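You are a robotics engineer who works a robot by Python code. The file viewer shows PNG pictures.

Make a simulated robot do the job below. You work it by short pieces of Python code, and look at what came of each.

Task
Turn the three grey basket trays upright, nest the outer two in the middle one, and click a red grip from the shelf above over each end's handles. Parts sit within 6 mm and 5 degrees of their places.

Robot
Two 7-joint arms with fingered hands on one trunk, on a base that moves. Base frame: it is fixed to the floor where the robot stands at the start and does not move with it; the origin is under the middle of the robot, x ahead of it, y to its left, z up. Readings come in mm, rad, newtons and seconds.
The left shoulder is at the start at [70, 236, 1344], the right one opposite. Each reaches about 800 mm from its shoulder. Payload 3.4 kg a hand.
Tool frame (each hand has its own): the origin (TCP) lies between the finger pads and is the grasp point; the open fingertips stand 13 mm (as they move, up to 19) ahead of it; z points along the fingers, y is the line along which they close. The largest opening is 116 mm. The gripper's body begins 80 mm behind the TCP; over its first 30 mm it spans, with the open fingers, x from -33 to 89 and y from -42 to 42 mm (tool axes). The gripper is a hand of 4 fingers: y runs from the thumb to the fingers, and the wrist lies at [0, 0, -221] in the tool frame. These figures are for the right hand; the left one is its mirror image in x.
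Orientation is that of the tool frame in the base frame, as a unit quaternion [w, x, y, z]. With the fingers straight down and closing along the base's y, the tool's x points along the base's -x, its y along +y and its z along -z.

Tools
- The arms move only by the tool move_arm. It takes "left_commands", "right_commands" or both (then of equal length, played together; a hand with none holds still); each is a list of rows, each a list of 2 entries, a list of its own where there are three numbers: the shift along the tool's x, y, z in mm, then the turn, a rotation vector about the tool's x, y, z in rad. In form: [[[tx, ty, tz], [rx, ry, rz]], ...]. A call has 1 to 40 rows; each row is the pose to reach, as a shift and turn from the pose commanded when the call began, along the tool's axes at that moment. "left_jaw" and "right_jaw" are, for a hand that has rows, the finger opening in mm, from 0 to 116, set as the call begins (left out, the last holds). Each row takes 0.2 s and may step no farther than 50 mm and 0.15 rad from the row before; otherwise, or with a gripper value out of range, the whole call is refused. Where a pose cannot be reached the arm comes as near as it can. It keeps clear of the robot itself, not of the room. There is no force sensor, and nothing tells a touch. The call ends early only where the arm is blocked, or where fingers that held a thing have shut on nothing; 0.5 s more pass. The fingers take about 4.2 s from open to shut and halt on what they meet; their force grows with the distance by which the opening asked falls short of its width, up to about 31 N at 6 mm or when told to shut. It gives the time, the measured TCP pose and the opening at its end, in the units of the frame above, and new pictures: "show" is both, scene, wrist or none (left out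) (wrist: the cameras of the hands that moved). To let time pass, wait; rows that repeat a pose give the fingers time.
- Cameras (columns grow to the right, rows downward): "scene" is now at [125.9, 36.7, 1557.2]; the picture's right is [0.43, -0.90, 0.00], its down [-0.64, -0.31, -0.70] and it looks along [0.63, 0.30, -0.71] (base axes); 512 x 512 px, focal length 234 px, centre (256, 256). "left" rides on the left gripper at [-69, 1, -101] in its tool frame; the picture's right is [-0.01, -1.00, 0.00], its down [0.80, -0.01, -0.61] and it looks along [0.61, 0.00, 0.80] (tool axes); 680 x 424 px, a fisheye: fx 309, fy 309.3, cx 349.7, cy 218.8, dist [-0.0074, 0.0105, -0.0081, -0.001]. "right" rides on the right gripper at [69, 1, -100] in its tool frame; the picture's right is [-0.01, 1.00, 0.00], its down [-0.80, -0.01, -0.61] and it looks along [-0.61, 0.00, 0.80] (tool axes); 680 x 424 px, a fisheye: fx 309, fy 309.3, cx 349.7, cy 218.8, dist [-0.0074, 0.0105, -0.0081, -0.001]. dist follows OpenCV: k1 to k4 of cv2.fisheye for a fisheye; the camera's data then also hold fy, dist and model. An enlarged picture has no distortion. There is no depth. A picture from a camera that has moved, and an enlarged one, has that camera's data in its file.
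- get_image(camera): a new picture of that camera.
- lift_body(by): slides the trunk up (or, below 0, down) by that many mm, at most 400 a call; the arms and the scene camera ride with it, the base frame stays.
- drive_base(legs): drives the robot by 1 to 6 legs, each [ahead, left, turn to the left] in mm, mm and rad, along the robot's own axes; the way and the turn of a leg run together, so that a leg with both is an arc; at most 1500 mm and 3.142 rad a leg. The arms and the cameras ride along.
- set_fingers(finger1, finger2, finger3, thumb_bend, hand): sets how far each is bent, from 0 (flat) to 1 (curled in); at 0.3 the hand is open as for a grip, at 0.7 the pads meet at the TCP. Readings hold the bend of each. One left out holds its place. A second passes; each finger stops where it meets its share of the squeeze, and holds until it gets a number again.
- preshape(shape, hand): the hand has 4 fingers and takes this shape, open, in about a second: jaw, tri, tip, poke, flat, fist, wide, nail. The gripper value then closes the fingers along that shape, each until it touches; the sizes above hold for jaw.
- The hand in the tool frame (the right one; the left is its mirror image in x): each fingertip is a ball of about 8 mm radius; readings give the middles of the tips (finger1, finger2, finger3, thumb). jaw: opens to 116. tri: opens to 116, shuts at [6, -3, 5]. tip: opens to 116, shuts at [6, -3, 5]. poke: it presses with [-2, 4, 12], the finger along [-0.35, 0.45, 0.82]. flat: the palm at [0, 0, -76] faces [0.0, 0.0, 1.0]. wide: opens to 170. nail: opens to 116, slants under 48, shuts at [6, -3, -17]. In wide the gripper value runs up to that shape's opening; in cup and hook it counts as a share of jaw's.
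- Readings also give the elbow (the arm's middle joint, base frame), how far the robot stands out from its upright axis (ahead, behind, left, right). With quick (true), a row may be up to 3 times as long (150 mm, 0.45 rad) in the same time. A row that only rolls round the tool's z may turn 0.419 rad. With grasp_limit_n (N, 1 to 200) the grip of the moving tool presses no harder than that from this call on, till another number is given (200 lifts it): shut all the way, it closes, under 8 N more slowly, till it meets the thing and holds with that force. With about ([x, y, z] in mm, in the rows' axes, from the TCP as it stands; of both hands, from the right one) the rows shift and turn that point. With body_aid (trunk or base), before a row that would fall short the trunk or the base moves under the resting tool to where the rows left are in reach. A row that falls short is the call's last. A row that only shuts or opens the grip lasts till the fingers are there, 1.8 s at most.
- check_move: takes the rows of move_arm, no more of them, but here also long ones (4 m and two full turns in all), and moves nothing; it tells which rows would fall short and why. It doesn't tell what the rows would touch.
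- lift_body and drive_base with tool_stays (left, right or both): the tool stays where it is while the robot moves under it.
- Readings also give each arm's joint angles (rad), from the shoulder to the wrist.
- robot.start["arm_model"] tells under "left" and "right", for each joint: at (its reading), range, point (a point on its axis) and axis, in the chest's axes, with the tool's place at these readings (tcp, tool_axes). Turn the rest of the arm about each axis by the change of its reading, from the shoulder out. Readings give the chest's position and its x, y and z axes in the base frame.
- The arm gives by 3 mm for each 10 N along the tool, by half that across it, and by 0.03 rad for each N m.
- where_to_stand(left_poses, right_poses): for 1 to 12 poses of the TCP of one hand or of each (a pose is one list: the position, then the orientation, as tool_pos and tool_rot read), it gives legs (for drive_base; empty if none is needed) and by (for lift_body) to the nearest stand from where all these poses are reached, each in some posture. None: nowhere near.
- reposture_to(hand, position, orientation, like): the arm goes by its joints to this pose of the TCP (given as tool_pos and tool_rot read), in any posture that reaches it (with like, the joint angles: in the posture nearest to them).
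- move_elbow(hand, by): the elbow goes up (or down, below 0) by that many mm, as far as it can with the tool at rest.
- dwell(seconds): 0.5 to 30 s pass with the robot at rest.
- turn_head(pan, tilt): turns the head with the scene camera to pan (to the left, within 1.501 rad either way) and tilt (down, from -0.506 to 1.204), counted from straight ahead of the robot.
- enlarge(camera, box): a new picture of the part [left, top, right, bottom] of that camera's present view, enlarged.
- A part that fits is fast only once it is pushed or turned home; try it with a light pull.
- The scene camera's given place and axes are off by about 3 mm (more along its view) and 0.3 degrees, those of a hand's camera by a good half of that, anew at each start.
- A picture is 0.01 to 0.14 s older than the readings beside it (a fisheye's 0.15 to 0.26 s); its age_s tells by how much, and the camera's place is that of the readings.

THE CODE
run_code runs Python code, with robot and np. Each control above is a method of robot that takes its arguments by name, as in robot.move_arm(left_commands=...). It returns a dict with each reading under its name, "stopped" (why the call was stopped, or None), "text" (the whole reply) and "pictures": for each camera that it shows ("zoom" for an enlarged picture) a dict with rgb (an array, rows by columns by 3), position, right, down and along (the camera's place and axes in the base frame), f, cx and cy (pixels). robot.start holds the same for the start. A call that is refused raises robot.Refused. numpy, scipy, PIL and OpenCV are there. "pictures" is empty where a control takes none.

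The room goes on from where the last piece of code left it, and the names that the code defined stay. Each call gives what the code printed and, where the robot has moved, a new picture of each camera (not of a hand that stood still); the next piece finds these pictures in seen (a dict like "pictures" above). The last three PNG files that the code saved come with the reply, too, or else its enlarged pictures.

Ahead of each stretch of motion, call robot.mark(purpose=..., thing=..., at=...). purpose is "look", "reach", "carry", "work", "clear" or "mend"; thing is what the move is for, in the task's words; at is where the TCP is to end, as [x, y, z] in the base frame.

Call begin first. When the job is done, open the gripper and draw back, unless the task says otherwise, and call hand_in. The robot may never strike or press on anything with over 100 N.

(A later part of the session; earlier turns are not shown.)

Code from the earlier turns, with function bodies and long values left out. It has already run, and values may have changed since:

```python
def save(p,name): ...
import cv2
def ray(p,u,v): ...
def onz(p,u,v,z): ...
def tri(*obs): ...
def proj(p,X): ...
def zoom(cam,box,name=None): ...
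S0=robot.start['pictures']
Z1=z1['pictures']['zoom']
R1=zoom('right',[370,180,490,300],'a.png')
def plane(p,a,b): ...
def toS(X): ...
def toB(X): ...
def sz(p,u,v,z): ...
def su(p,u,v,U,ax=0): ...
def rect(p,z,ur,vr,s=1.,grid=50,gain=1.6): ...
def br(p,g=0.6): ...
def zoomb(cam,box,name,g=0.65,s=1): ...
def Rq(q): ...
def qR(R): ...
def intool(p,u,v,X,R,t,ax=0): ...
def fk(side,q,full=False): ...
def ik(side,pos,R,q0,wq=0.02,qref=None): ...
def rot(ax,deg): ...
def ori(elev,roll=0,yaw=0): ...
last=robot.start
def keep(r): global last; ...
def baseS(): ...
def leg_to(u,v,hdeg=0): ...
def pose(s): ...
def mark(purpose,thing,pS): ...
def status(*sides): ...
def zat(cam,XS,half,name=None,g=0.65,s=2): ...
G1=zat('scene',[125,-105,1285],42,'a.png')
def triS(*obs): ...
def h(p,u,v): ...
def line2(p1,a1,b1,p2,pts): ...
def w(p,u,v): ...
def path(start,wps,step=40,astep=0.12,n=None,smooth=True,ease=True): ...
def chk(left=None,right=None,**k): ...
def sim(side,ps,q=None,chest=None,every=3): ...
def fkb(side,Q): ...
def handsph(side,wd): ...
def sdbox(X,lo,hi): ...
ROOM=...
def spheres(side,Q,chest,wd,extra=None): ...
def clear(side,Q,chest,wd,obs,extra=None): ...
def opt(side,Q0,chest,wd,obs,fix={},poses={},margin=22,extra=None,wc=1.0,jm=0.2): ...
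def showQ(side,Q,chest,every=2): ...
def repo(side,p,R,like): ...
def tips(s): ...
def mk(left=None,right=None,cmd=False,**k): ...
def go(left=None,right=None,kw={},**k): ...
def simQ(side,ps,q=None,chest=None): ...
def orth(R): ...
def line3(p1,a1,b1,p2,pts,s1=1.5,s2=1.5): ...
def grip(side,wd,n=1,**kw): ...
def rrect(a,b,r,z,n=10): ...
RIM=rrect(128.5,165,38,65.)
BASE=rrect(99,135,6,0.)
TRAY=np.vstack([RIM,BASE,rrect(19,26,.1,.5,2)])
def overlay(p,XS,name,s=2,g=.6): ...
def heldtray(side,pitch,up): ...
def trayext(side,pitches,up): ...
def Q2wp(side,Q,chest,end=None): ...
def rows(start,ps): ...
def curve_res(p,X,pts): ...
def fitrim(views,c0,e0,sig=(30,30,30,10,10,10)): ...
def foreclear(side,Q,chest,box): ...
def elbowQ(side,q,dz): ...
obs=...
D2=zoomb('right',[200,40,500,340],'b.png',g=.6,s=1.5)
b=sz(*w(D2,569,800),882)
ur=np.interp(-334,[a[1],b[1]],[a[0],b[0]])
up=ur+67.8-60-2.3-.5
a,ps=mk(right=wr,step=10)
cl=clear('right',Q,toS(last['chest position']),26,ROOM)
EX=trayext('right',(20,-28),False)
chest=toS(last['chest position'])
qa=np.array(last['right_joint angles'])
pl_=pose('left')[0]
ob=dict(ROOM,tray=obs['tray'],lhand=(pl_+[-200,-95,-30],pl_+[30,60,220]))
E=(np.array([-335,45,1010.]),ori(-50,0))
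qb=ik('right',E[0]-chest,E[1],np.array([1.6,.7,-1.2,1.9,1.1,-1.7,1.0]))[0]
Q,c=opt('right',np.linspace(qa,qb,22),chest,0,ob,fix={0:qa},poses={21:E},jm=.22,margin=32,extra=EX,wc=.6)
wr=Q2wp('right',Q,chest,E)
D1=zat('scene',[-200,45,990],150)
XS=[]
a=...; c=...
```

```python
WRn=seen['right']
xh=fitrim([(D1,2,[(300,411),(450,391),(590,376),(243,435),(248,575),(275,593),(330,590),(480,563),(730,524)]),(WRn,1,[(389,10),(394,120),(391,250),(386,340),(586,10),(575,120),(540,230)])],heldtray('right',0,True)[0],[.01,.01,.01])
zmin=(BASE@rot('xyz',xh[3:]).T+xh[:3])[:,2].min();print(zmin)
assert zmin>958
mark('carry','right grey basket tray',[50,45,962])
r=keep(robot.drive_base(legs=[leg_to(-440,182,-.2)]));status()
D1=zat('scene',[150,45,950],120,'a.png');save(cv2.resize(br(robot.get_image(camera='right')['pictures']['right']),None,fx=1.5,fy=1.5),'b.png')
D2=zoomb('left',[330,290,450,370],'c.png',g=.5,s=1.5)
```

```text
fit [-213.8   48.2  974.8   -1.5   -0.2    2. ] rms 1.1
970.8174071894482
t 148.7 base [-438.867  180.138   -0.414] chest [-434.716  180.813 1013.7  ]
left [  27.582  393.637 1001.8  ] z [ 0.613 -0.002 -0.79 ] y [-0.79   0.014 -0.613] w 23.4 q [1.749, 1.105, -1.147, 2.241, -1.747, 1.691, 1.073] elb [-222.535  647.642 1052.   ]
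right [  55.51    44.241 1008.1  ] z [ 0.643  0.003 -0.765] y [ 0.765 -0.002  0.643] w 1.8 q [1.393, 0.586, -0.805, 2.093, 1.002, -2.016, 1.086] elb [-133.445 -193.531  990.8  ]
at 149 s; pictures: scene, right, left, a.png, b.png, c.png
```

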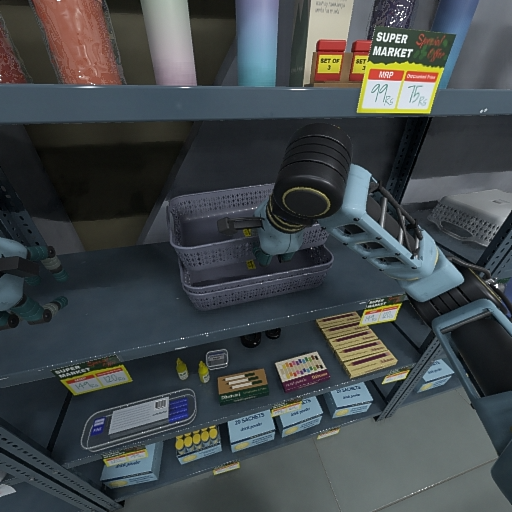

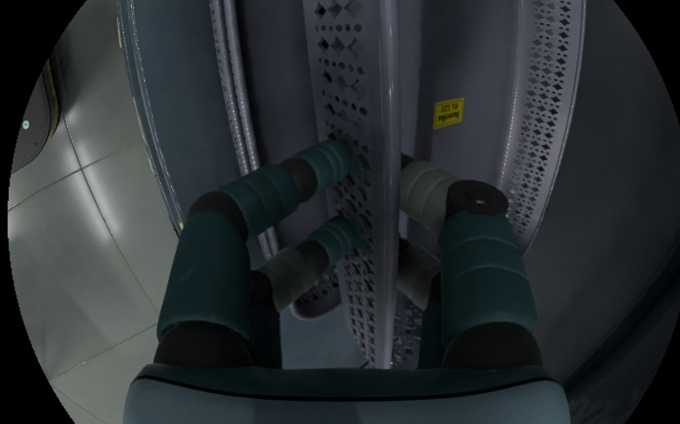

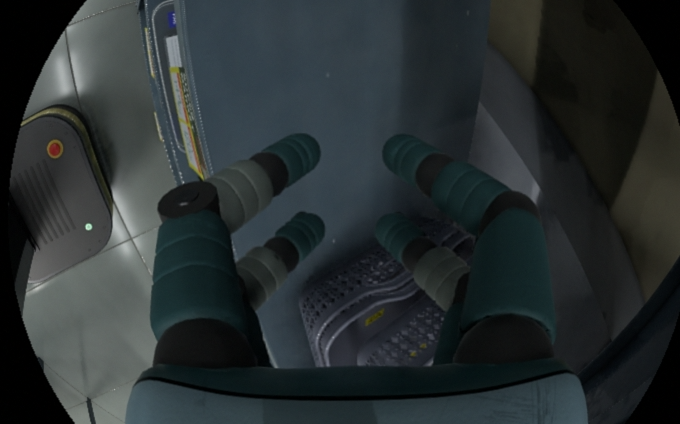

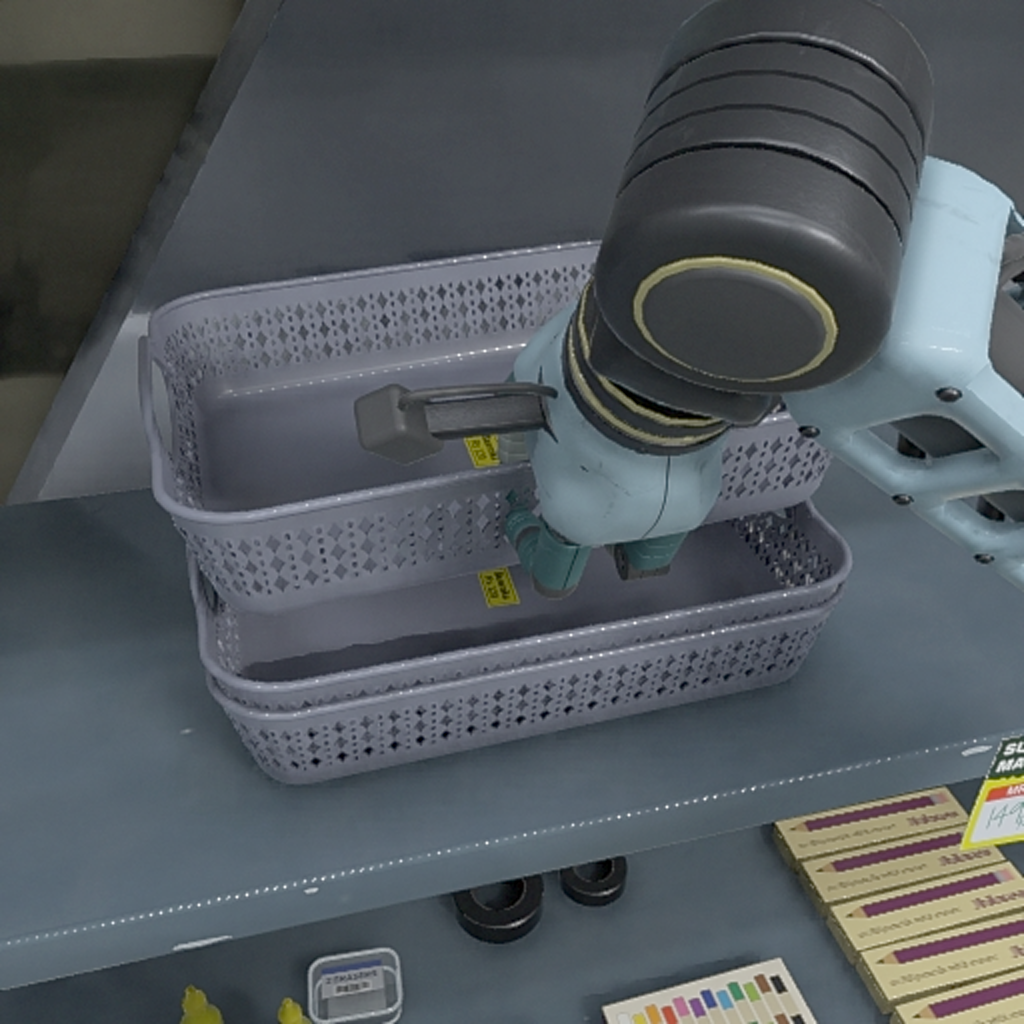

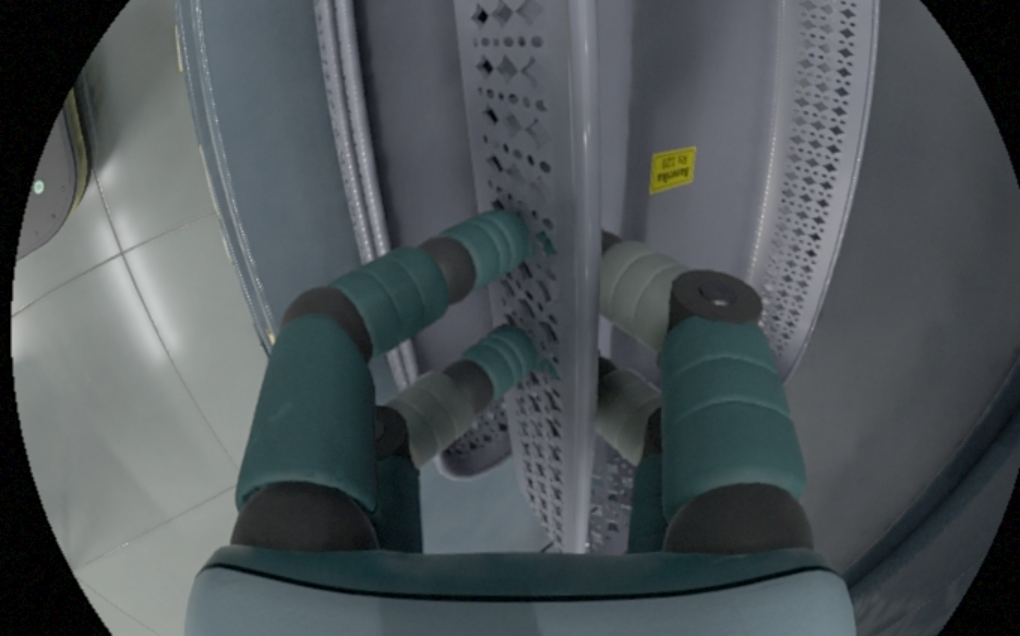

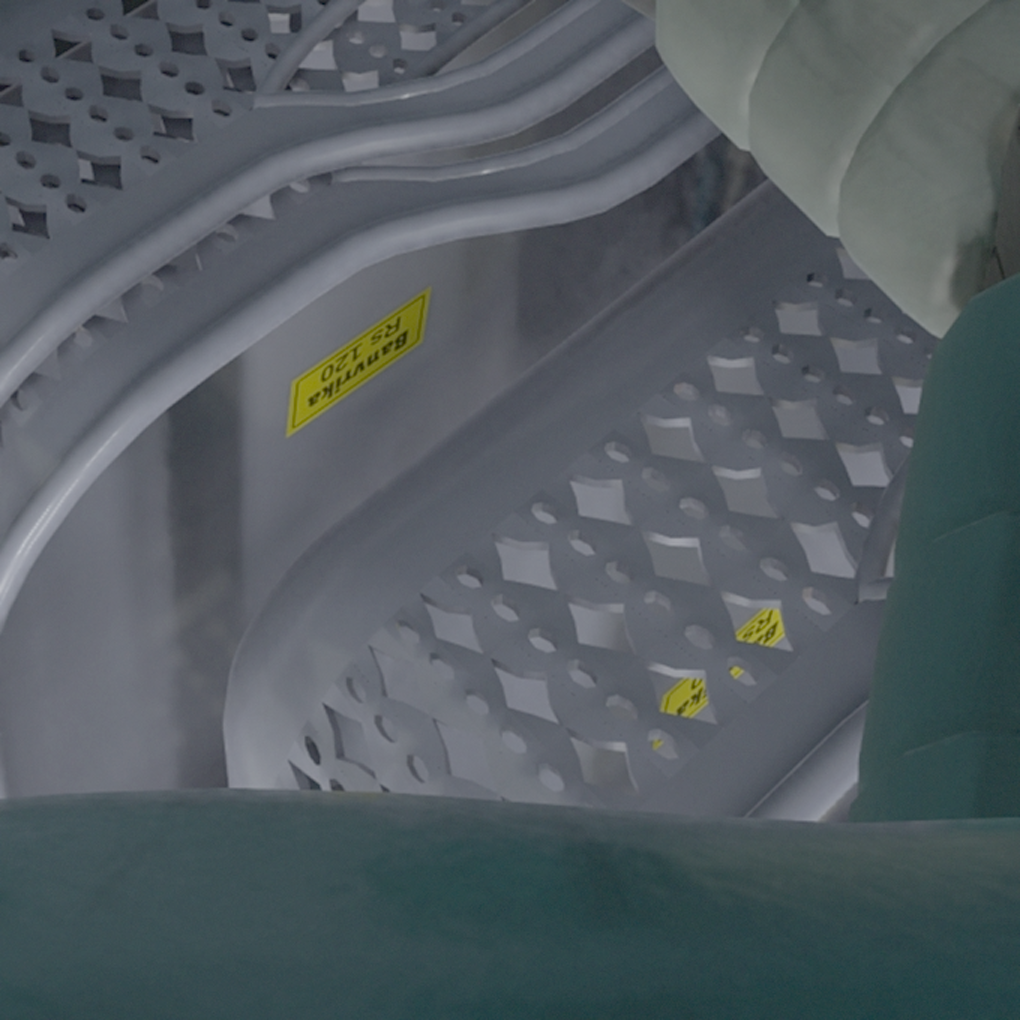

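```python
WRn=seen['right'];LN=D2
xh=fitrim([(D1,2,[(230,291),(420,266),(590,244),(157,315),(162,495),(190,514),(260,515),(480,475),(740,424)]),(WRn,1.5,[(583,10),(590,180),(587,380),(579,520),(877,10),(862,180),(810,340)])],heldtray('right',0,True)[0],[.01,.01,.01])
xm=fitrim([(D1,2,[(300,686),(560,637),(800,591),(835,578),(848,556),(815,514),(208,660),(240,685)]),(WRn,1.5,[(347,10),(366,160),(380,240),(415,375),(470,476)]),(LN,1.5,[(10,580),(120,435),(250,325)])],[168,47,882],[.01,.01,.01],(30,30,5,1,1,10))
```

```text
fit [172.   49.  975.7  -1.7   0.6   3.2] rms 0.99
fit [171.1  48.5 882.1   0.7   0.2   2.5] rms 0.76
at 149 s; pictures: none, as the robot has not moved
```

```python
Rc=rot('z',-.3)@rot('x',1.8)
wr=[([53,43.5,990],Rc@ori(-51,0)),([50,43.5,963.5],Rc@ori(-57,0))]
r=chk(right=wr,step=10,astep=.035)
assert 'every row is in reach' in r['text']
go(right=wr,step=10,astep=.035)
print(last['right_fingertips'])
D1=zat('scene',[150,45,920],110,'a.png');D2=zoomb('left',[290,210,480,370],'b.png',g=.5,s=1.5)
```

```text
[6] every row is in reach
right fingertips at the last pose, as now bent (base frame): [[474.0, 231.0, 964.0], [489.0, 196.0, 965.0], [478.0, 193.0, 960.0], [463.0, 227.0, 960.0]]
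t 150.3 base [-438.867  180.138   -0.414] chest [-435.549  179.938 1013.5  ]
right [ 47.401  43.14  965.9  ] z [ 0.545  0.023 -0.838] y [ 0.838 -0.025  0.545] w 1.2 q [1.45, 0.71, -0.974, 2.096, 1.171, -1.869, 1.182] elb [-148.721 -218.925  999.4  ]
  rows 6 err right [-2.599 -0.36   2.4  ] [ 0.078 -0.023 -0.217]
[[18.7, 5.6, 4.6], [-19.3, 7.9, 4.5], [-20.1, -3.5, 2.4], [17.2, -5.9, 4.3]]
at 150 s; pictures: scene, right, a.png, b.png
```

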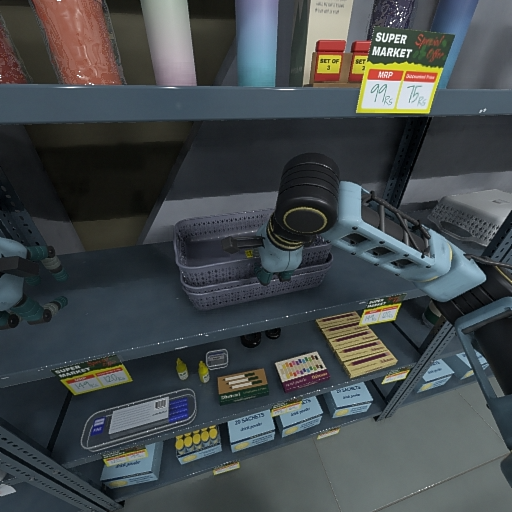

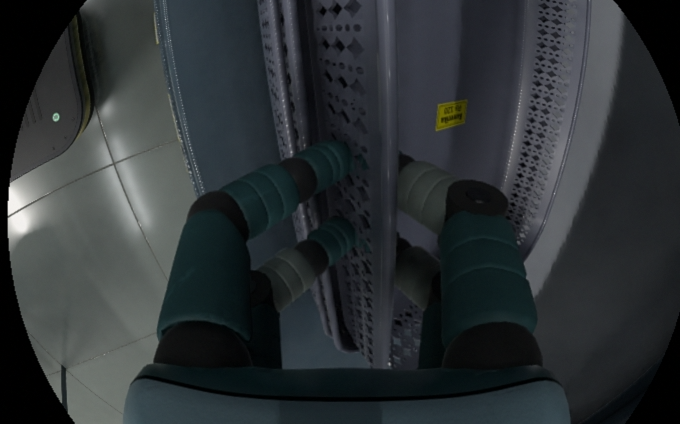

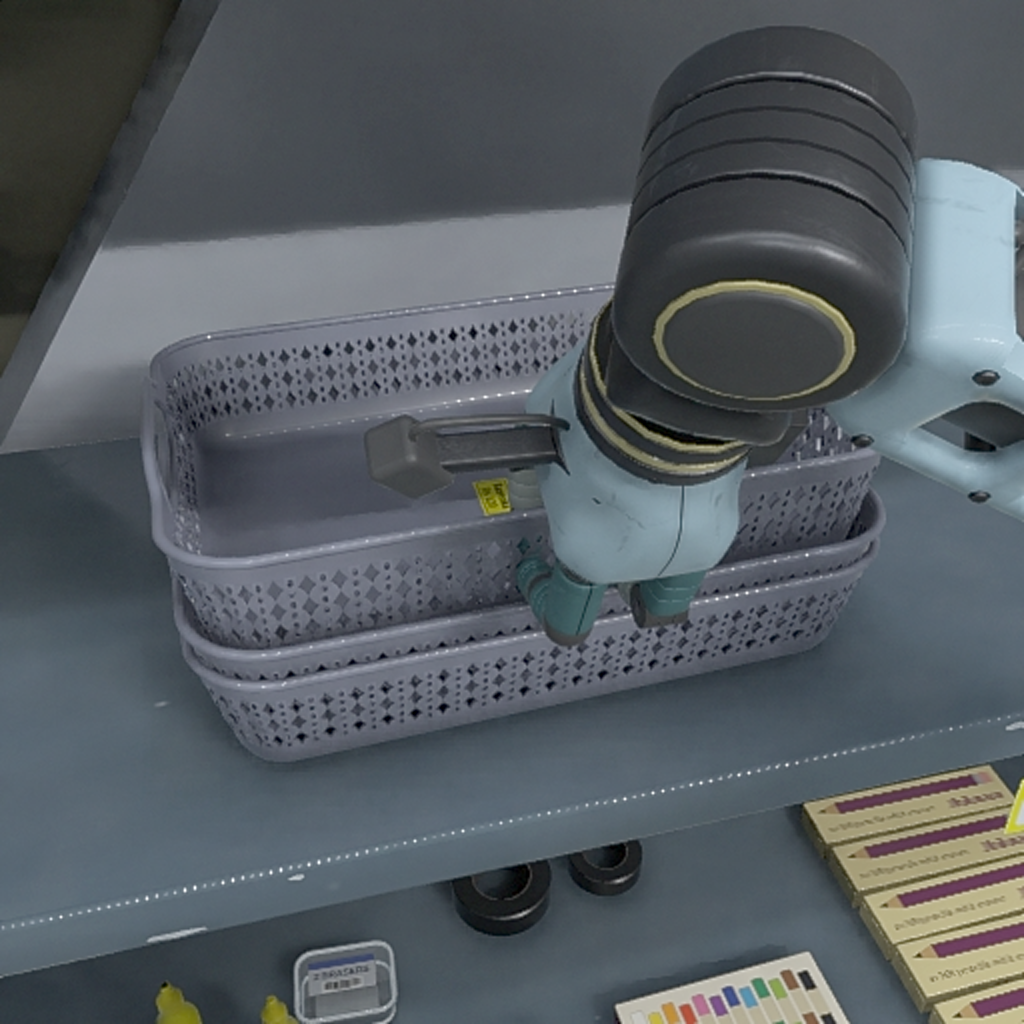

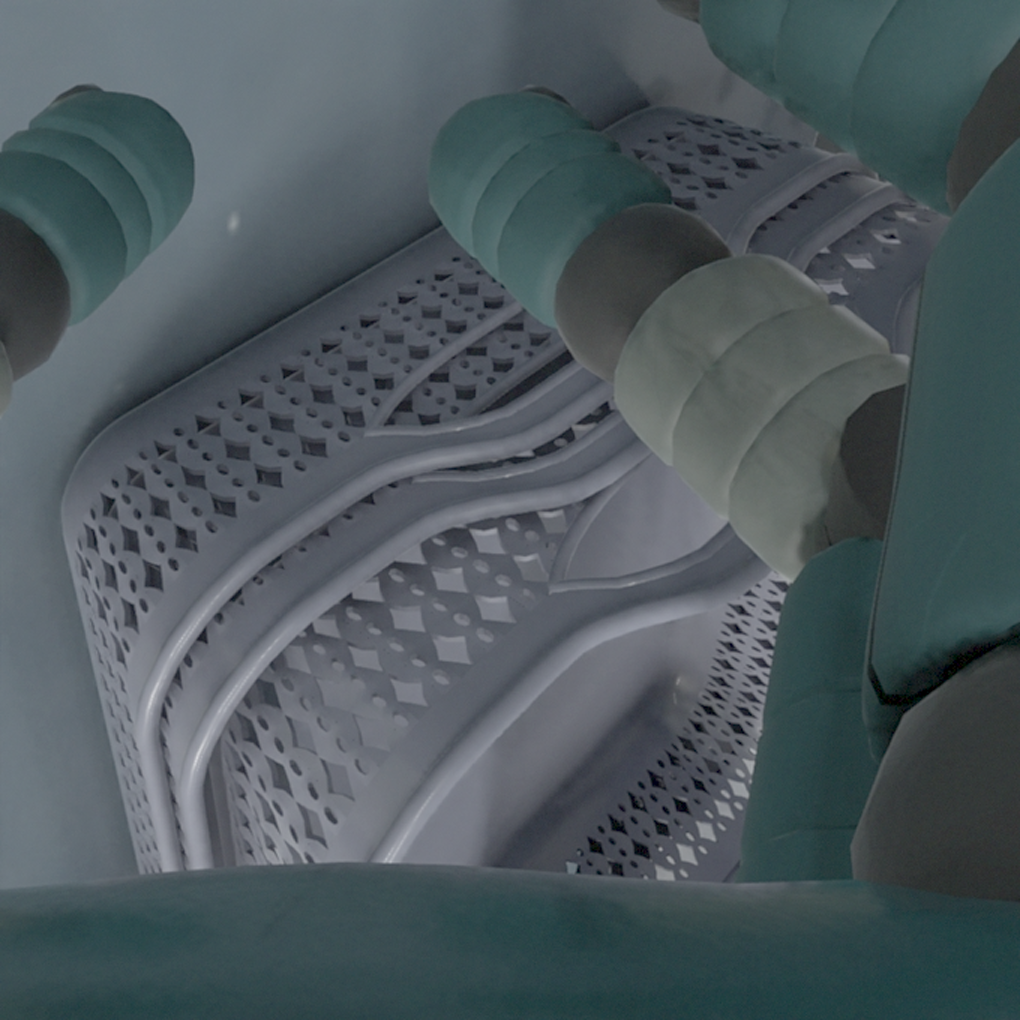

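```python
go(right=[([49,43.5,962.5],Rc@ori(-59.5,0))],n=2)
mark('clear','right grey basket tray',[20,40,1015])
go(right=[([48,43.5,968],Rc@ori(-60,0))],n=4,kw=dict(right_jaw=24))
print(last['right_fingertips'])
D1=zat('scene',[150,45,920],110,'a.png');D2=zoomb('left',[290,210,480,370],'b.png',g=.5,s=1.5)
G2=zat('scene',[125,-105,1285],42,'c.png')
```

```text
t 151.2 base [-438.867  180.138   -0.414] chest [-436.087  179.913 1013.1  ]
right [ 48.637  43.346 961.5  ] z [ 0.507  0.023 -0.862] y [ 0.862 -0.019  0.507] w 1.3 q [1.506, 0.721, -1.033, 2.056, 1.234, -1.838, 1.178] elb [-149.978 -218.277 1013.4  ]
  rows 2 err right [-0.363 -0.154 -1.   ] [-0.085  0.03   0.018]
t 152.6 base [-438.867  180.138   -0.414] chest [-436.104  181.084 1012.6  ]
right [ 49.383  44.887 966.7  ] z [ 0.497  0.025 -0.867] y [ 0.868 -0.019  0.497] w 20.2 q [1.573, 0.73, -1.084, 2.037, 1.288, -1.815, 1.187] elb [-148.49  -220.699 1026.2  ]
  rows 4 err right [ 1.383  1.387 -1.3  ] [0.007 0.212 0.079]
[[18.9, 9.0, 1.3], [-18.7, 8.1, 0.8], [-19.5, -11.8, 2.7], [19.5, -14.7, 2.4]]
at 153 s; pictures: scene, right, a.png, b.png, c.png
```

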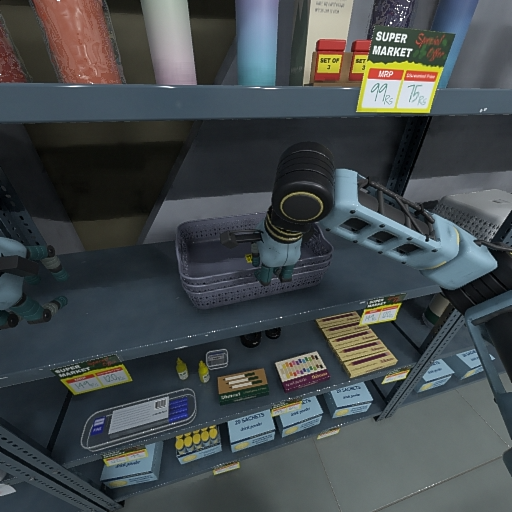

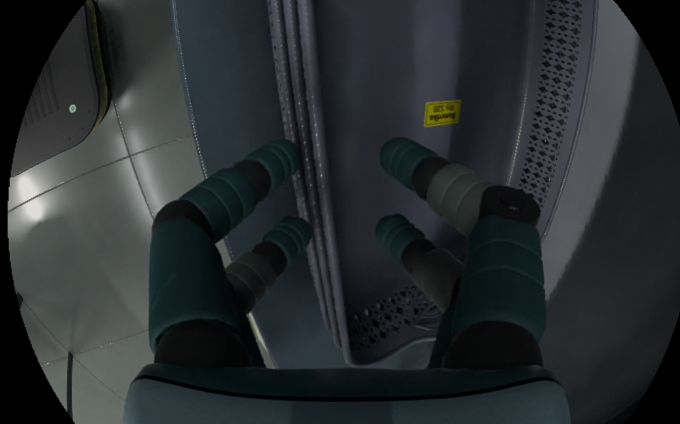

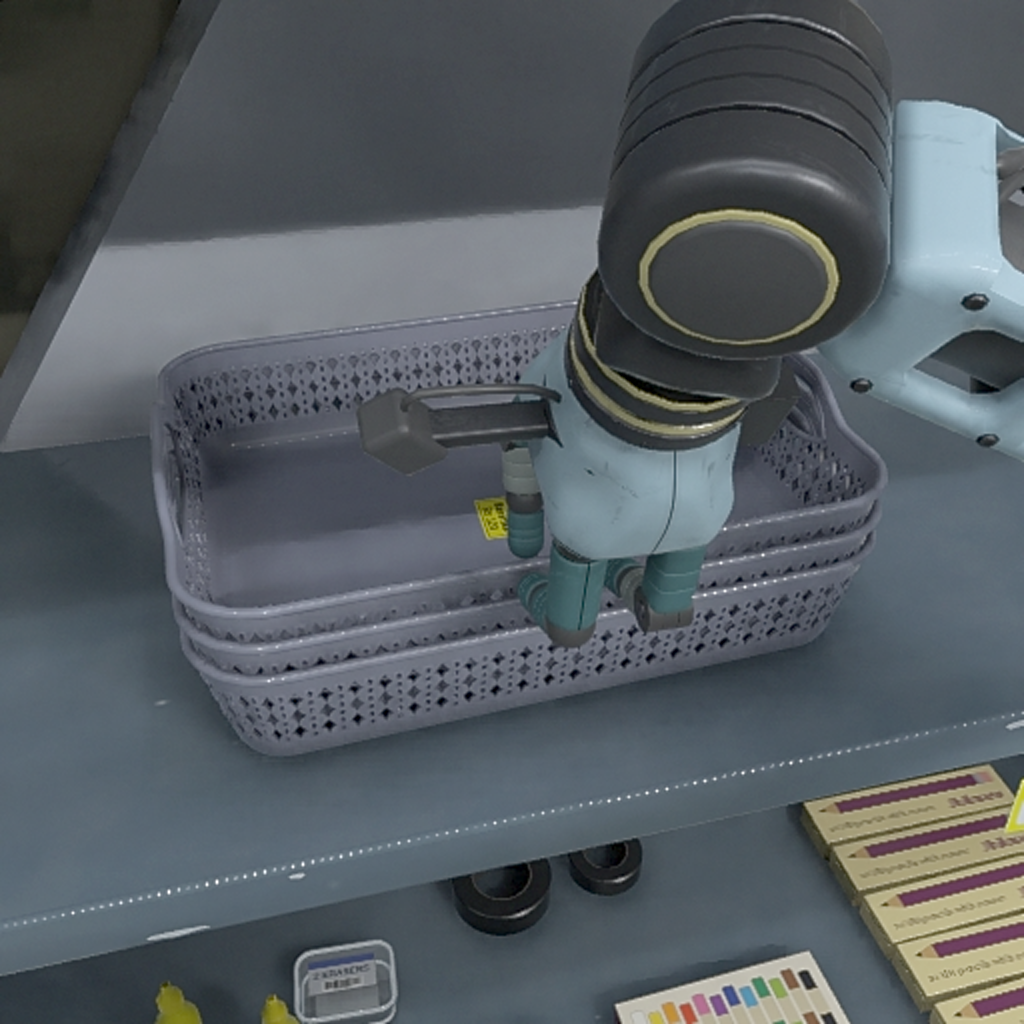

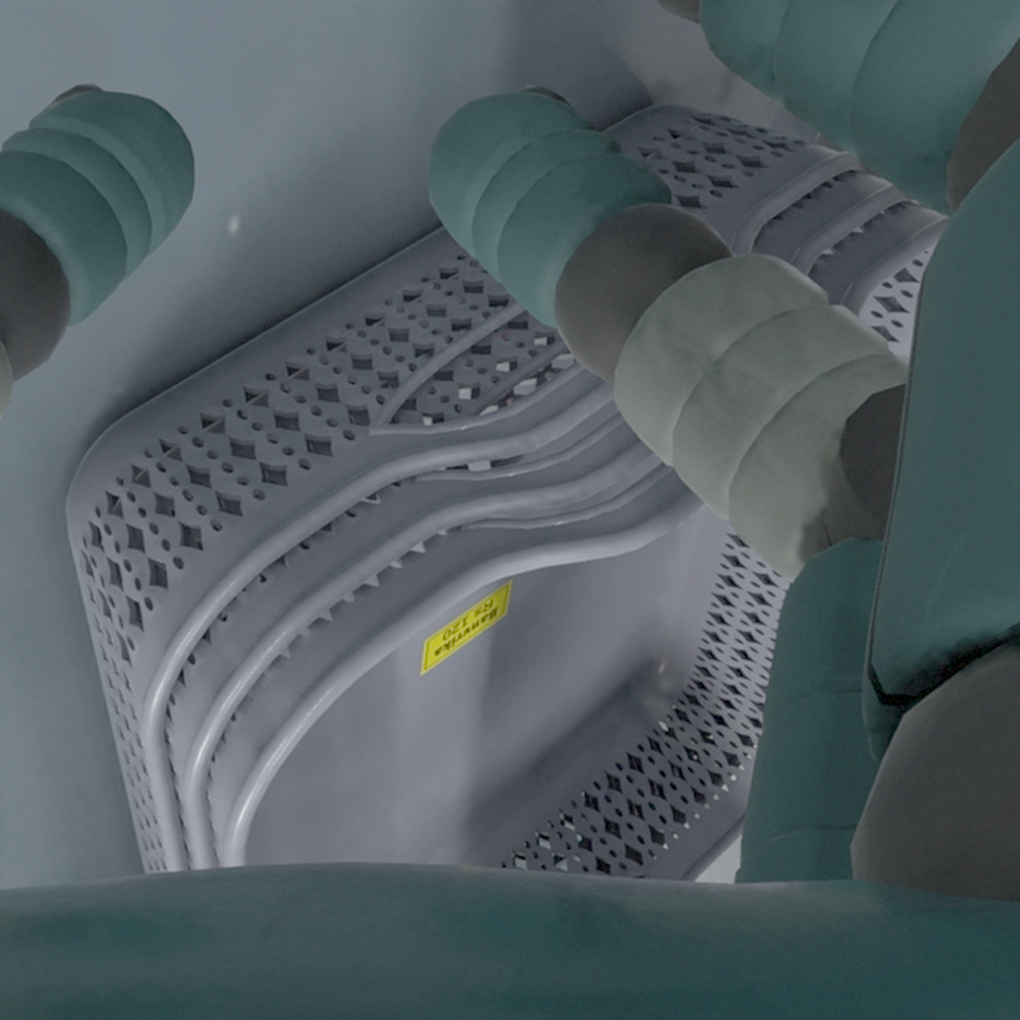

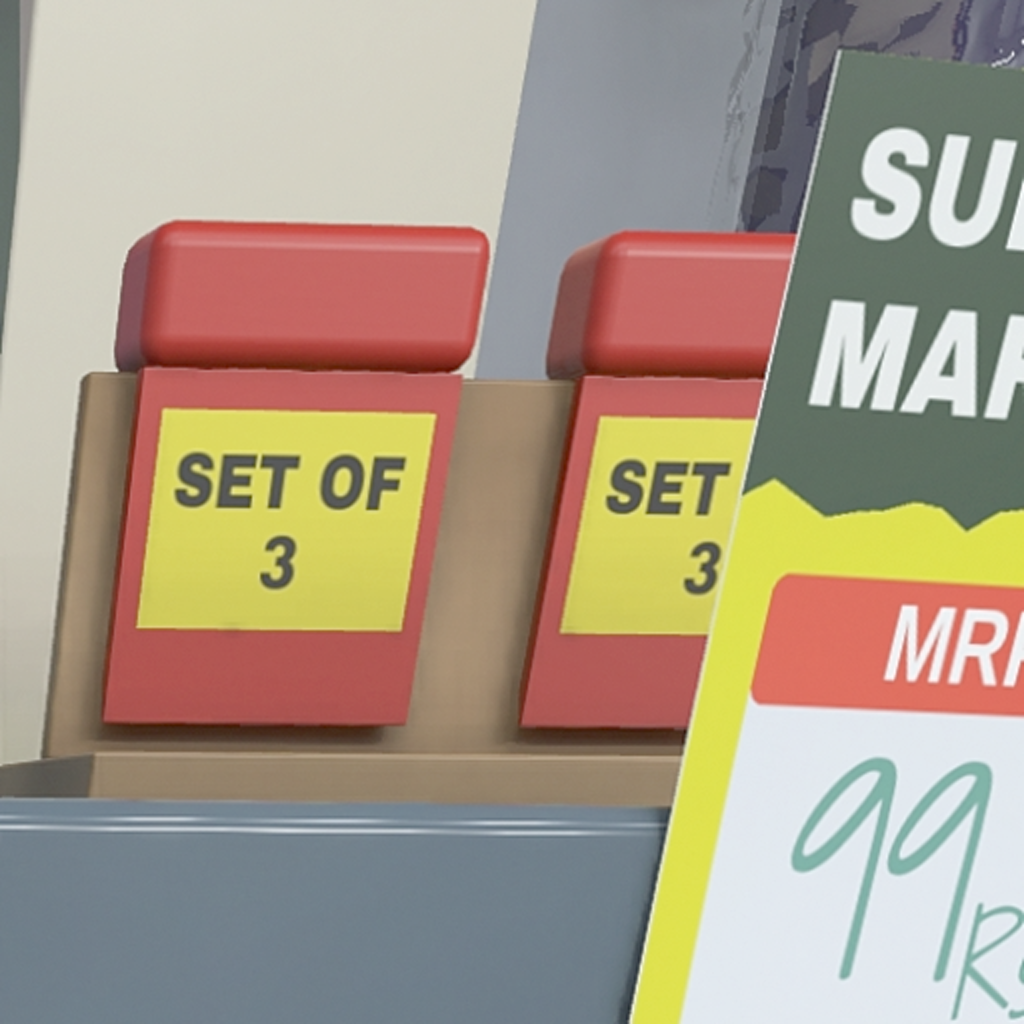

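```python
print('near rims z',[su(*h(D1,400,y),41)[2].round(1) for y in (661,629,590)],[su(*h(D1,780,y),49)[2].round(1) for y in (580,550,517)])
print('left end near',[su(*w(D2,*a),211,1).round(1) for a in [(310,515),(355,562),(405,622)]],'far',[su(*w(D2,*a),217,1).round(1) for a in [(780,197),(840,222),(900,252)]])
P={}
for n,o in dict(
 L_labTL=[(Z1,136,163),h(G1,296,463),h(G2,162,408)],L_labTR=[(Z1,231,177),h(G1,458,461),h(G2,436,414)],L_labBL=[(Z1,129,213),h(G1,286,554),h(G2,137,628)],L_labBR=[(Z1,220,227),h(G1,446,551),h(G2,402,632)],
 L_BL=[(Z1,117,235),h(G1,270,590),h(G2,105,721)],L_BR=[(Z1,224,250),h(G1,452,587),h(G2,406,724)],
 L_legTL=[(Z1,130,153),h(G1,285,447),h(G2,143,367)],L_legTR=[(Z1,241,168),h(G1,471,445),h(G2,463,375)],
 R_labTL=[(Z1,290,186),h(G1,555,460),h(G2,601,417),(R1,326,400)],R_labTR=[(Z1,391,200),h(G1,716,458),(R1,172,420)],R_labBL=[(Z1,278,236),h(G1,540,550),h(G2,561,632),(R1,307,338)],R_labBR=[(Z1,375,251),h(G1,699,547),(R1,160,357)],
 R_BL=[(Z1,264,258),h(G1,523,586),h(G2,522,725),(R1,311,312)],R_BR=[(Z1,376,274),h(G1,702,583),(R1,145,334)],
 finTL=[(Z1,116,146),h(G1,254,437),h(G2,93,372)],finTR=[(Z1,418,186),h(G1,750,432),(R1,139,450)],
 baseFL=[(Z1,88,274),h(G1,252,660),h(G2,96,755),(R1,581,187)],baseFR=[(Z1,391,321),h(G1,768,652),(R1,103,253)]).items():
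    P[n],e=triS(*o);print(n,P[n].round(1),e)
print('carton',sz(*h(G1,230,397),1250),sz(*h(G1,526,373),1250),'bottle',sz(*h(G1,860,330),1250),sz(Z1,20,98,1250))
```

```text
near rims z [np.float64(931.4), np.float64(948.8), np.float64(969.0)] [np.float64(932.8), np.float64(950.4), np.float64(969.0)]
left end near [array([ 81.2, 211. , 932.2]), array([ 81.3, 211. , 946.9]), array([ 80.3, 211. , 963.6])] far [array([235.3, 217. , 931.9]), array([239.3, 217. , 947.4]), array([241.6, 217. , 963.3])]
L_labTL [ 136.3  -58.5 1295.1] [0.3, 0.5, 0.6]
L_labTR [ 130.3  -94.1 1295. ] [0.4, 0.6, 0.6]
L_labBL [ 136.3  -58.6 1272.9] [0.2, 0.5, 0.6]
L_labBR [ 130.1  -94.1 1272.9] [0.4, 0.2, 0.6]
L_BL [ 136.2  -55.5 1263.2] [0.4, 0.7, 0.6]
L_BR [ 130.3  -97.2 1262.9] [0.2, 0.5, 0.4]
L_legTL [ 136.9  -55.6 1299. ] [0.4, 0.6, 0.5]
L_legTR [ 130.3  -96.9 1298.8] [0.2, 0.6, 0.7]
R_labTL [ 127.  -116.5 1294.4] [0.9, 1.1, 0.4, 1.8]
R_labTR [ 122.2 -152.7 1293.5] [0.6, 1.0, 1.4]
R_labBL [ 127.  -116.5 1272.3] [0.7, 1.0, 0.5, 1.6]
R_labBR [ 122.2 -152.7 1271.2] [0.5, 0.8, 1.3]
R_BL [ 127.7 -113.7 1262.4] [1.0, 0.8, 0.5, 1.5]
R_BR [ 122.4 -155.5 1261.3] [0.1, 1.0, 1.1]
finTL [ 141.9  -50.6 1299.1] [0.7, 1.1, 1.0]
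finTR [ 125.3 -161.8 1297.8] [0.8, 0.9, 1.7]
baseFL [ 115.2  -45.  1257.9] [0.8, 1.4, 0.7, 2.1]
baseFR [  96.5 -158.7 1257.5] [0.7, 0.8, 1.4]
carton [ 263.402  -91.878 1250.   ] [ 261.847 -176.56  1250.   ] bottle [ 269.987 -281.41  1250.   ] [ 272.699  -13.097 1250.   ]
at 153 s; pictures: none, as the robot has not moved
```

```python
CY=-9.2;nC=rot('z',CY)[:,0]
CL=np.array([133.4,-76.3,1299])+6.5*nC;CR=np.array([124,-134.5,1298.5])+6.5*nC
EL=-38
RgL=ori(EL,270,CY-90);RgR=ori(EL,90,CY+90)
ROOM['top']=([0,-1600,1600],[370,1700,1640]);ROOM['bottles']=([225,-450,1250],[370,520,1620])
obs=dict(ROOM,tray=([38,-123,865],[302,218,967]))
wr=[([38,44,1008],ori(-52,5)),([-20,35,1030],ori(-48,45,30)),([-90,15,1040],RgR)]
wl=[([-50,300,1030],ori(-48,225,-40)),([-110,155,1040],RgL)]
r=chk(left=wl,right=wr,step=32,astep=.13)
a,ps=mk(left=wl,right=wr,step=32,astep=.13);chest=toS(last['chest position'])
ch2=chest+[24,-190,310];ch3=ch2-[0,0,230]
for s,C,Rg,hv in (('left',CL,RgL,215),('right',CR,RgR,-121)):
    Q=simQ(s,ps[s]);showQ(s,Q,chest,4);print(clear(s,Q[3:],chest,36,obs))
    p1=(ps[s][-1][0]+ch2-chest,Rg);g=C+[0,0,-8]
    Q=simQ(s,path(p1,[(g-45*Rg[:,2],Rg),(g,Rg)]),Q[-1],ch2);showQ(s,Q,ch2,9);print('pick',clear(s,Q,ch2,36,obs))
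    Rp=ori(EL,270 if s=='left' else 90,2)
    for hv2 in (hv,94-hv):
        Q3=simQ(s,path((g,Rg),[(p1[0],Rg)]),Q[-1],ch2)
        Q3=simQ(s,path((p1[0]+ch3-ch2,Rg),[([20,(hv2+p1[0][1])/2,1030],ori(-35,270 if s=='left' else 90,-40 if s=='left' else 40)),([170,hv2,1020],Rp),([170,hv2,973],Rp)]),Q3[-1],ch3);showQ(s,Q3,ch3,6);print('place',hv2,clear(s,Q3,ch3,14,ROOM))
```

```text
[25, 25] every row is in reach
left fingertips at the last pose, as now bent (base frame): [[307.0, 253.0, 1052.0], [303.0, 276.0, 1023.0], [265.0, 270.0, 1023.0], [269.0, 247.0, 1053.0]]
right fingertips at the last pose, as now bent (base frame): [[357.0, 151.0, 1055.0], [361.0, 128.0, 1025.0], [342.0, 125.0, 1024.0], [334.0, 148.0, 1054.0]]
0 [  23.  387. 1005.] el,yaw -51 -2 x [-0.08 -1.   -0.03] [ 1.75  1.1  -1.14  2.24 -1.74  1.67  1.  ] elb [-225.  647. 1051.]
4 [  -8.  356. 1017.] el,yaw -48 -17 x [-0.51 -0.83 -0.22] [ 1.75  1.17 -1.07  2.35 -1.63  1.54  0.57] elb [-244.  658. 1050.]
8 [ -36.  321. 1026.] el,yaw -47 -32 x [-0.79 -0.47 -0.4 ] [ 1.74  1.18 -1.    2.38 -1.48  1.44  0.1 ] elb [-246.  659. 1050.]
12 [ -59.  284. 1032.] el,yaw -45 -48 x [-0.84 -0.03 -0.55] [ 1.68  1.16 -0.94  2.38 -1.36  1.32 -0.37] elb [-241.  658. 1044.]
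16 [ -80.  242. 1036.] el,yaw -39 -65 x [-0.64  0.33 -0.69] [ 1.56  1.13 -0.89  2.37 -1.24  1.16 -0.89] elb [-232.  654. 1031.]
20 [ -98.  197. 1039.] el,yaw -37 -83 x [-0.28  0.56 -0.78] [ 1.48  0.94 -0.87  2.26 -1.13  1.15 -1.41] elb [-189.  624. 1016.]
24 [-110.  155. 1040.] el,yaw -38 -99 x [ 0.1   0.61 -0.79] [ 1.47  0.7  -0.9   2.08 -1.07  1.26 -1.83] elb [-144.  574. 1008.]
{'upper': 46, 'postL': 77}
0 [ -65.  -35. 1350.] el,yaw -38 -99 x [ 0.1   0.61 -0.79] [ 1.46  0.67 -0.91  2.01 -1.08  1.28 -1.89] elb [-116.  378. 1317.]
8 [ 140.  -77. 1291.] el,yaw -38 -99 x [ 0.1   0.61 -0.79] [ 1.52  0.19 -1.04  0.95 -1.17  1.44 -2.52] elb [ -71.  253. 1323.]
pick {'upper': 13, 'tagU': 24, 'top': 69, 'bottles': 8}
sim short 2.333537834509579
0 [ -83.  -28. 1111.] el,yaw -38 -95 x [ 0.06  0.61 -0.79] [ 1.44  0.75 -0.9   2.15 -1.12  1.22 -1.78] elb [-129.  397. 1084.]
6 [ -13.   56. 1040.] el,yaw -36 -54 x [-0.34  0.48 -0.81] [ 1.3   1.2  -0.96  2.49 -1.69  0.97 -1.16] elb [-223.  472. 1077.]
12 [ 131.  184. 1025.] el,yaw -37 -14 x [-0.58  0.14 -0.8 ] [ 1.29  1.14 -1.04  2.21 -2.16  1.2  -0.73] elb [-210.  465. 1070.]
16 [170. 215. 973.] el,yaw -38 2 x [-0.62 -0.02 -0.79] [ 1.23  1.03 -1.14  2.09 -2.44  1.31 -0.5 ] elb [-186.  446. 1050.]
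place 215 {'upper': 14, 'tagU': 71}
0 [ -83.  -37. 1111.] el,yaw -38 -95 x [ 0.06  0.61 -0.79] [ 1.46  0.72 -0.91  2.14 -1.14  1.21 -1.76] elb [-124.  390. 1086.]
6 [ -14.  -66. 1041.] el,yaw -36 -54 x [-0.34  0.48 -0.81] [ 1.46  0.65 -1.18  2.34 -2.06  1.16 -0.78] elb [-111.  371. 1079.]
12 [ 132. -111. 1025.] el,yaw -37 -14 x [-0.58  0.14 -0.8 ] [ 1.56  0.11 -1.36  1.68 -2.45  1.5  -0.31] elb [ -70.  229. 1095.]
16 [ 170. -121.  973.] el,yaw -38 2 x [-0.62 -0.02 -0.79] [ 1.52 -0.11 -1.46  1.33 -2.55  1.55 -0.14] elb [ -76.  168. 1082.]
place -121 {'upper': 14, 'tagU': 19}
0 [ 48.  45. 975.] el,yaw -59 2 x [0.01 1.   0.03] [ 1.58  0.73 -1.08  2.04  1.28 -1.82  1.2 ] elb [-148. -220. 1029.]
4 [  32.   43. 1013.] el,yaw -52 5 x [0.07 0.99 0.12] [ 1.63  0.76 -1.01  2.13  1.28 -1.84  1.33] elb [-156. -228. 1040.]
8 [   2.   39. 1025.] el,yaw -51 20 x [0.09 0.94 0.32] [ 1.56  0.9  -0.86  2.23  1.43 -1.74  1.44] elb [-181. -257. 1029.]
12 [ -26.   34. 1031.] el,yaw -48 34 x [0.09 0.86 0.5 ] [ 1.45  1.06 -0.7   2.31  1.61 -1.59  1.49] elb [-216. -285. 1017.]
16 [ -50.   28. 1036.] el,yaw -48 52 x [0.08 0.79 0.61] [ 1.34  1.18 -0.58  2.27  1.87 -1.49  1.38] elb [-247. -303. 1009.]
20 [ -72.   21. 1039.] el,yaw -44 69 x [0.08 0.7  0.71] [ 1.2   1.31 -0.48  2.23  2.13 -1.39  1.23] elb [-280. -317. 1005.]
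24 [ -90.   15. 1040.] el,yaw -38 81 x [0.1  0.61 0.79] [ 1.07  1.42 -0.44  2.19  2.38 -1.33  1.06] elb [-310. -325. 1010.]
{'upper': 58, 'tagU': 73, 'tray': 18}
0 [ -42. -175. 1350.] el,yaw -38 81 x [0.1  0.61 0.79] [ 1.11  1.31 -0.49  2.11  2.29 -1.38  1.08] elb [-259. -507. 1309.]
6 [ 130. -136. 1291.] el,yaw -38 81 x [0.1  0.61 0.79] [ 1.27  0.77 -0.79  1.49  1.92 -1.44  0.85] elb [-138. -423. 1280.]
pick {'upper': 12, 'postR': 45, 'tagU': 20, 'top': 73, 'bottles': 43}
sim short 2.0485280858282477
0 [ -61. -172. 1107.] el,yaw -38 77 x [0.14 0.6  0.79] [ 1.07  1.5  -0.5   2.25  2.37 -1.22  1.07] elb [-305. -518. 1099.]
6 [  30. -146. 1029.] el,yaw -35 37 x [0.46 0.35 0.82] [ 0.98  1.31 -0.68  2.49  1.27 -1.04  2.13] elb [-258. -506. 1061.]
12 [ 170. -121.  992.] el,yaw -38 2 x [0.62 0.02 0.79] [ 1.2   0.63 -1.05  1.99  0.57 -1.55  2.63] elb [-120. -387. 1020.]
13 [ 170. -121.  973.] el,yaw -38 2 x [0.62 0.02 0.79] [ 1.16  0.64 -1.08  2.    0.53 -1.51  2.65] elb [-124. -390. 1012.]
place -121 {'upper': 14, 'tagU': 19}
sim short 17.45862218853712
0 [ -60. -156. 1107.] el,yaw -38 77 x [0.14 0.6  0.79] [ 1.1   1.42 -0.5   2.27  2.29 -1.23  1.16] elb [-284. -515. 1090.]
6 [  32.   39. 1029.] el,yaw -35 37 x [0.46 0.34 0.82] [ 1.32  0.48 -1.14  2.26  0.78 -1.44  2.56] elb [ -95. -350. 1042.]
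12 [ 165.  200. 1020.] el,yaw -36 9 x [0.59 0.04 0.8 ] [ 1.74 -0.38 -1.57  0.96  0.85 -1.29  2.93] elb [-105. -118. 1135.]
14 [165. 198. 973.] el,yaw -37 8 x [0.6  0.02 0.8 ] [ 1.6  -0.38 -1.57  0.98  0.7  -1.3   2.98] elb [-102. -118. 1101.]
place 215 {'upper': 16, 'shelf': 79, 'tagU': 33}
at 153 s; pictures: scene
```

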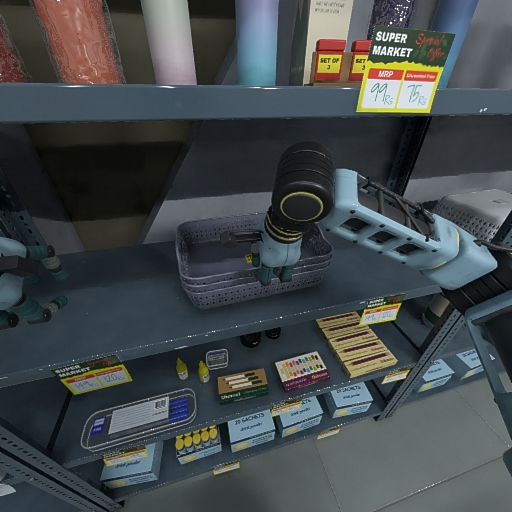

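```python
print('bottles',sz(S0['scene'],220,177,1250),sz(S0['scene'],168,192,1250),sz(S0['scene'],280,178,1250))
wr=[([38,44,1008],ori(-52,5)),([-20,42,1030],ori(-48,45,30)),([-88,35,1040],RgR)]
wl=[([-50,305,1030],ori(-48,225,-40)),([-110,160,1040],RgL)]
r=chk(left=wl,right=wr,step=32,astep=.13)
assert 'every row is in reach' in r['text']
mark('reach','red grips',CR+[0,0,-8])
go(left=wl,right=wr,step=32,astep=.13,kw=dict(left_jaw=42,right_jaw=42))
ST=zat('scene',[150,45,920],105,'a.png')
chest=toS(last['chest position'])
for s in ('left','right'):
    q=np.array([last[s+'_joint angles']])
    print(s,[clear(s,q,chest+[0,0,dz],42,ROOM) for dz in (0,60,120,180,240,310)])
```

```text
bottles [ 254.059  160.637 1250.   ] [ 161.67   273.165 1250.   ] [ 267.151   -3.691 1250.   ]
[25, 25] every row is in reach
left fingertips at the last pose, as now bent (base frame): [[305.0, 257.0, 1052.0], [301.0, 281.0, 1023.0], [264.0, 274.0, 1023.0], [268.0, 251.0, 1053.0]]
right fingertips at the last pose, as now bent (base frame): [[352.0, 170.0, 1055.0], [357.0, 148.0, 1025.0], [337.0, 145.0, 1024.0], [330.0, 167.0, 1054.0]]
t 159.1 base [-438.867  180.138   -0.414] chest [-435.466  178.957 1015.1  ]
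left [-110.683  163.139 1040.8  ] z [-0.127 -0.781 -0.612] y [ 0.987 -0.159 -0.002] w 42.7 q [1.471, 0.744, -0.894, 2.114, -1.044, 1.248, -1.84] elb [-146.988  583.828 1009.6  ]
right [ -88.598   34.686 1040.7  ] z [ 0.128  0.777 -0.617] y [ 0.987 -0.158  0.005] w 40.9 q [1.169, 1.351, -0.534, 2.218, 2.318, -1.306, 1.133] elb [-297.735 -322.472 1005.6  ]
  rows 25 err left [-0.683  3.139  0.8  ] [-0.263  0.152  0.027]
  rows 25 err right [-0.598 -0.314  0.7  ] [-0.141 -0.273  0.101]
left [{'upper': 49, 'postL': 78}, {'upper': 41, 'postL': 78}, {'upper': 52, 'postL': 78}, {'upper': 52, 'postL': 78}, {'upper': 64, 'postL': 78}, {'postL': 78}]
right [{'upper': 77, 'tagU': 71}, {'upper': 64, 'tagU': 60}, {'upper': 40, 'tagU': 45}, {'upper': 39, 'tagU': 45}, {'upper': 53, 'tagU': 45}, {'tagU': 70}]
at 159 s; pictures: scene, right, left, a.png
```

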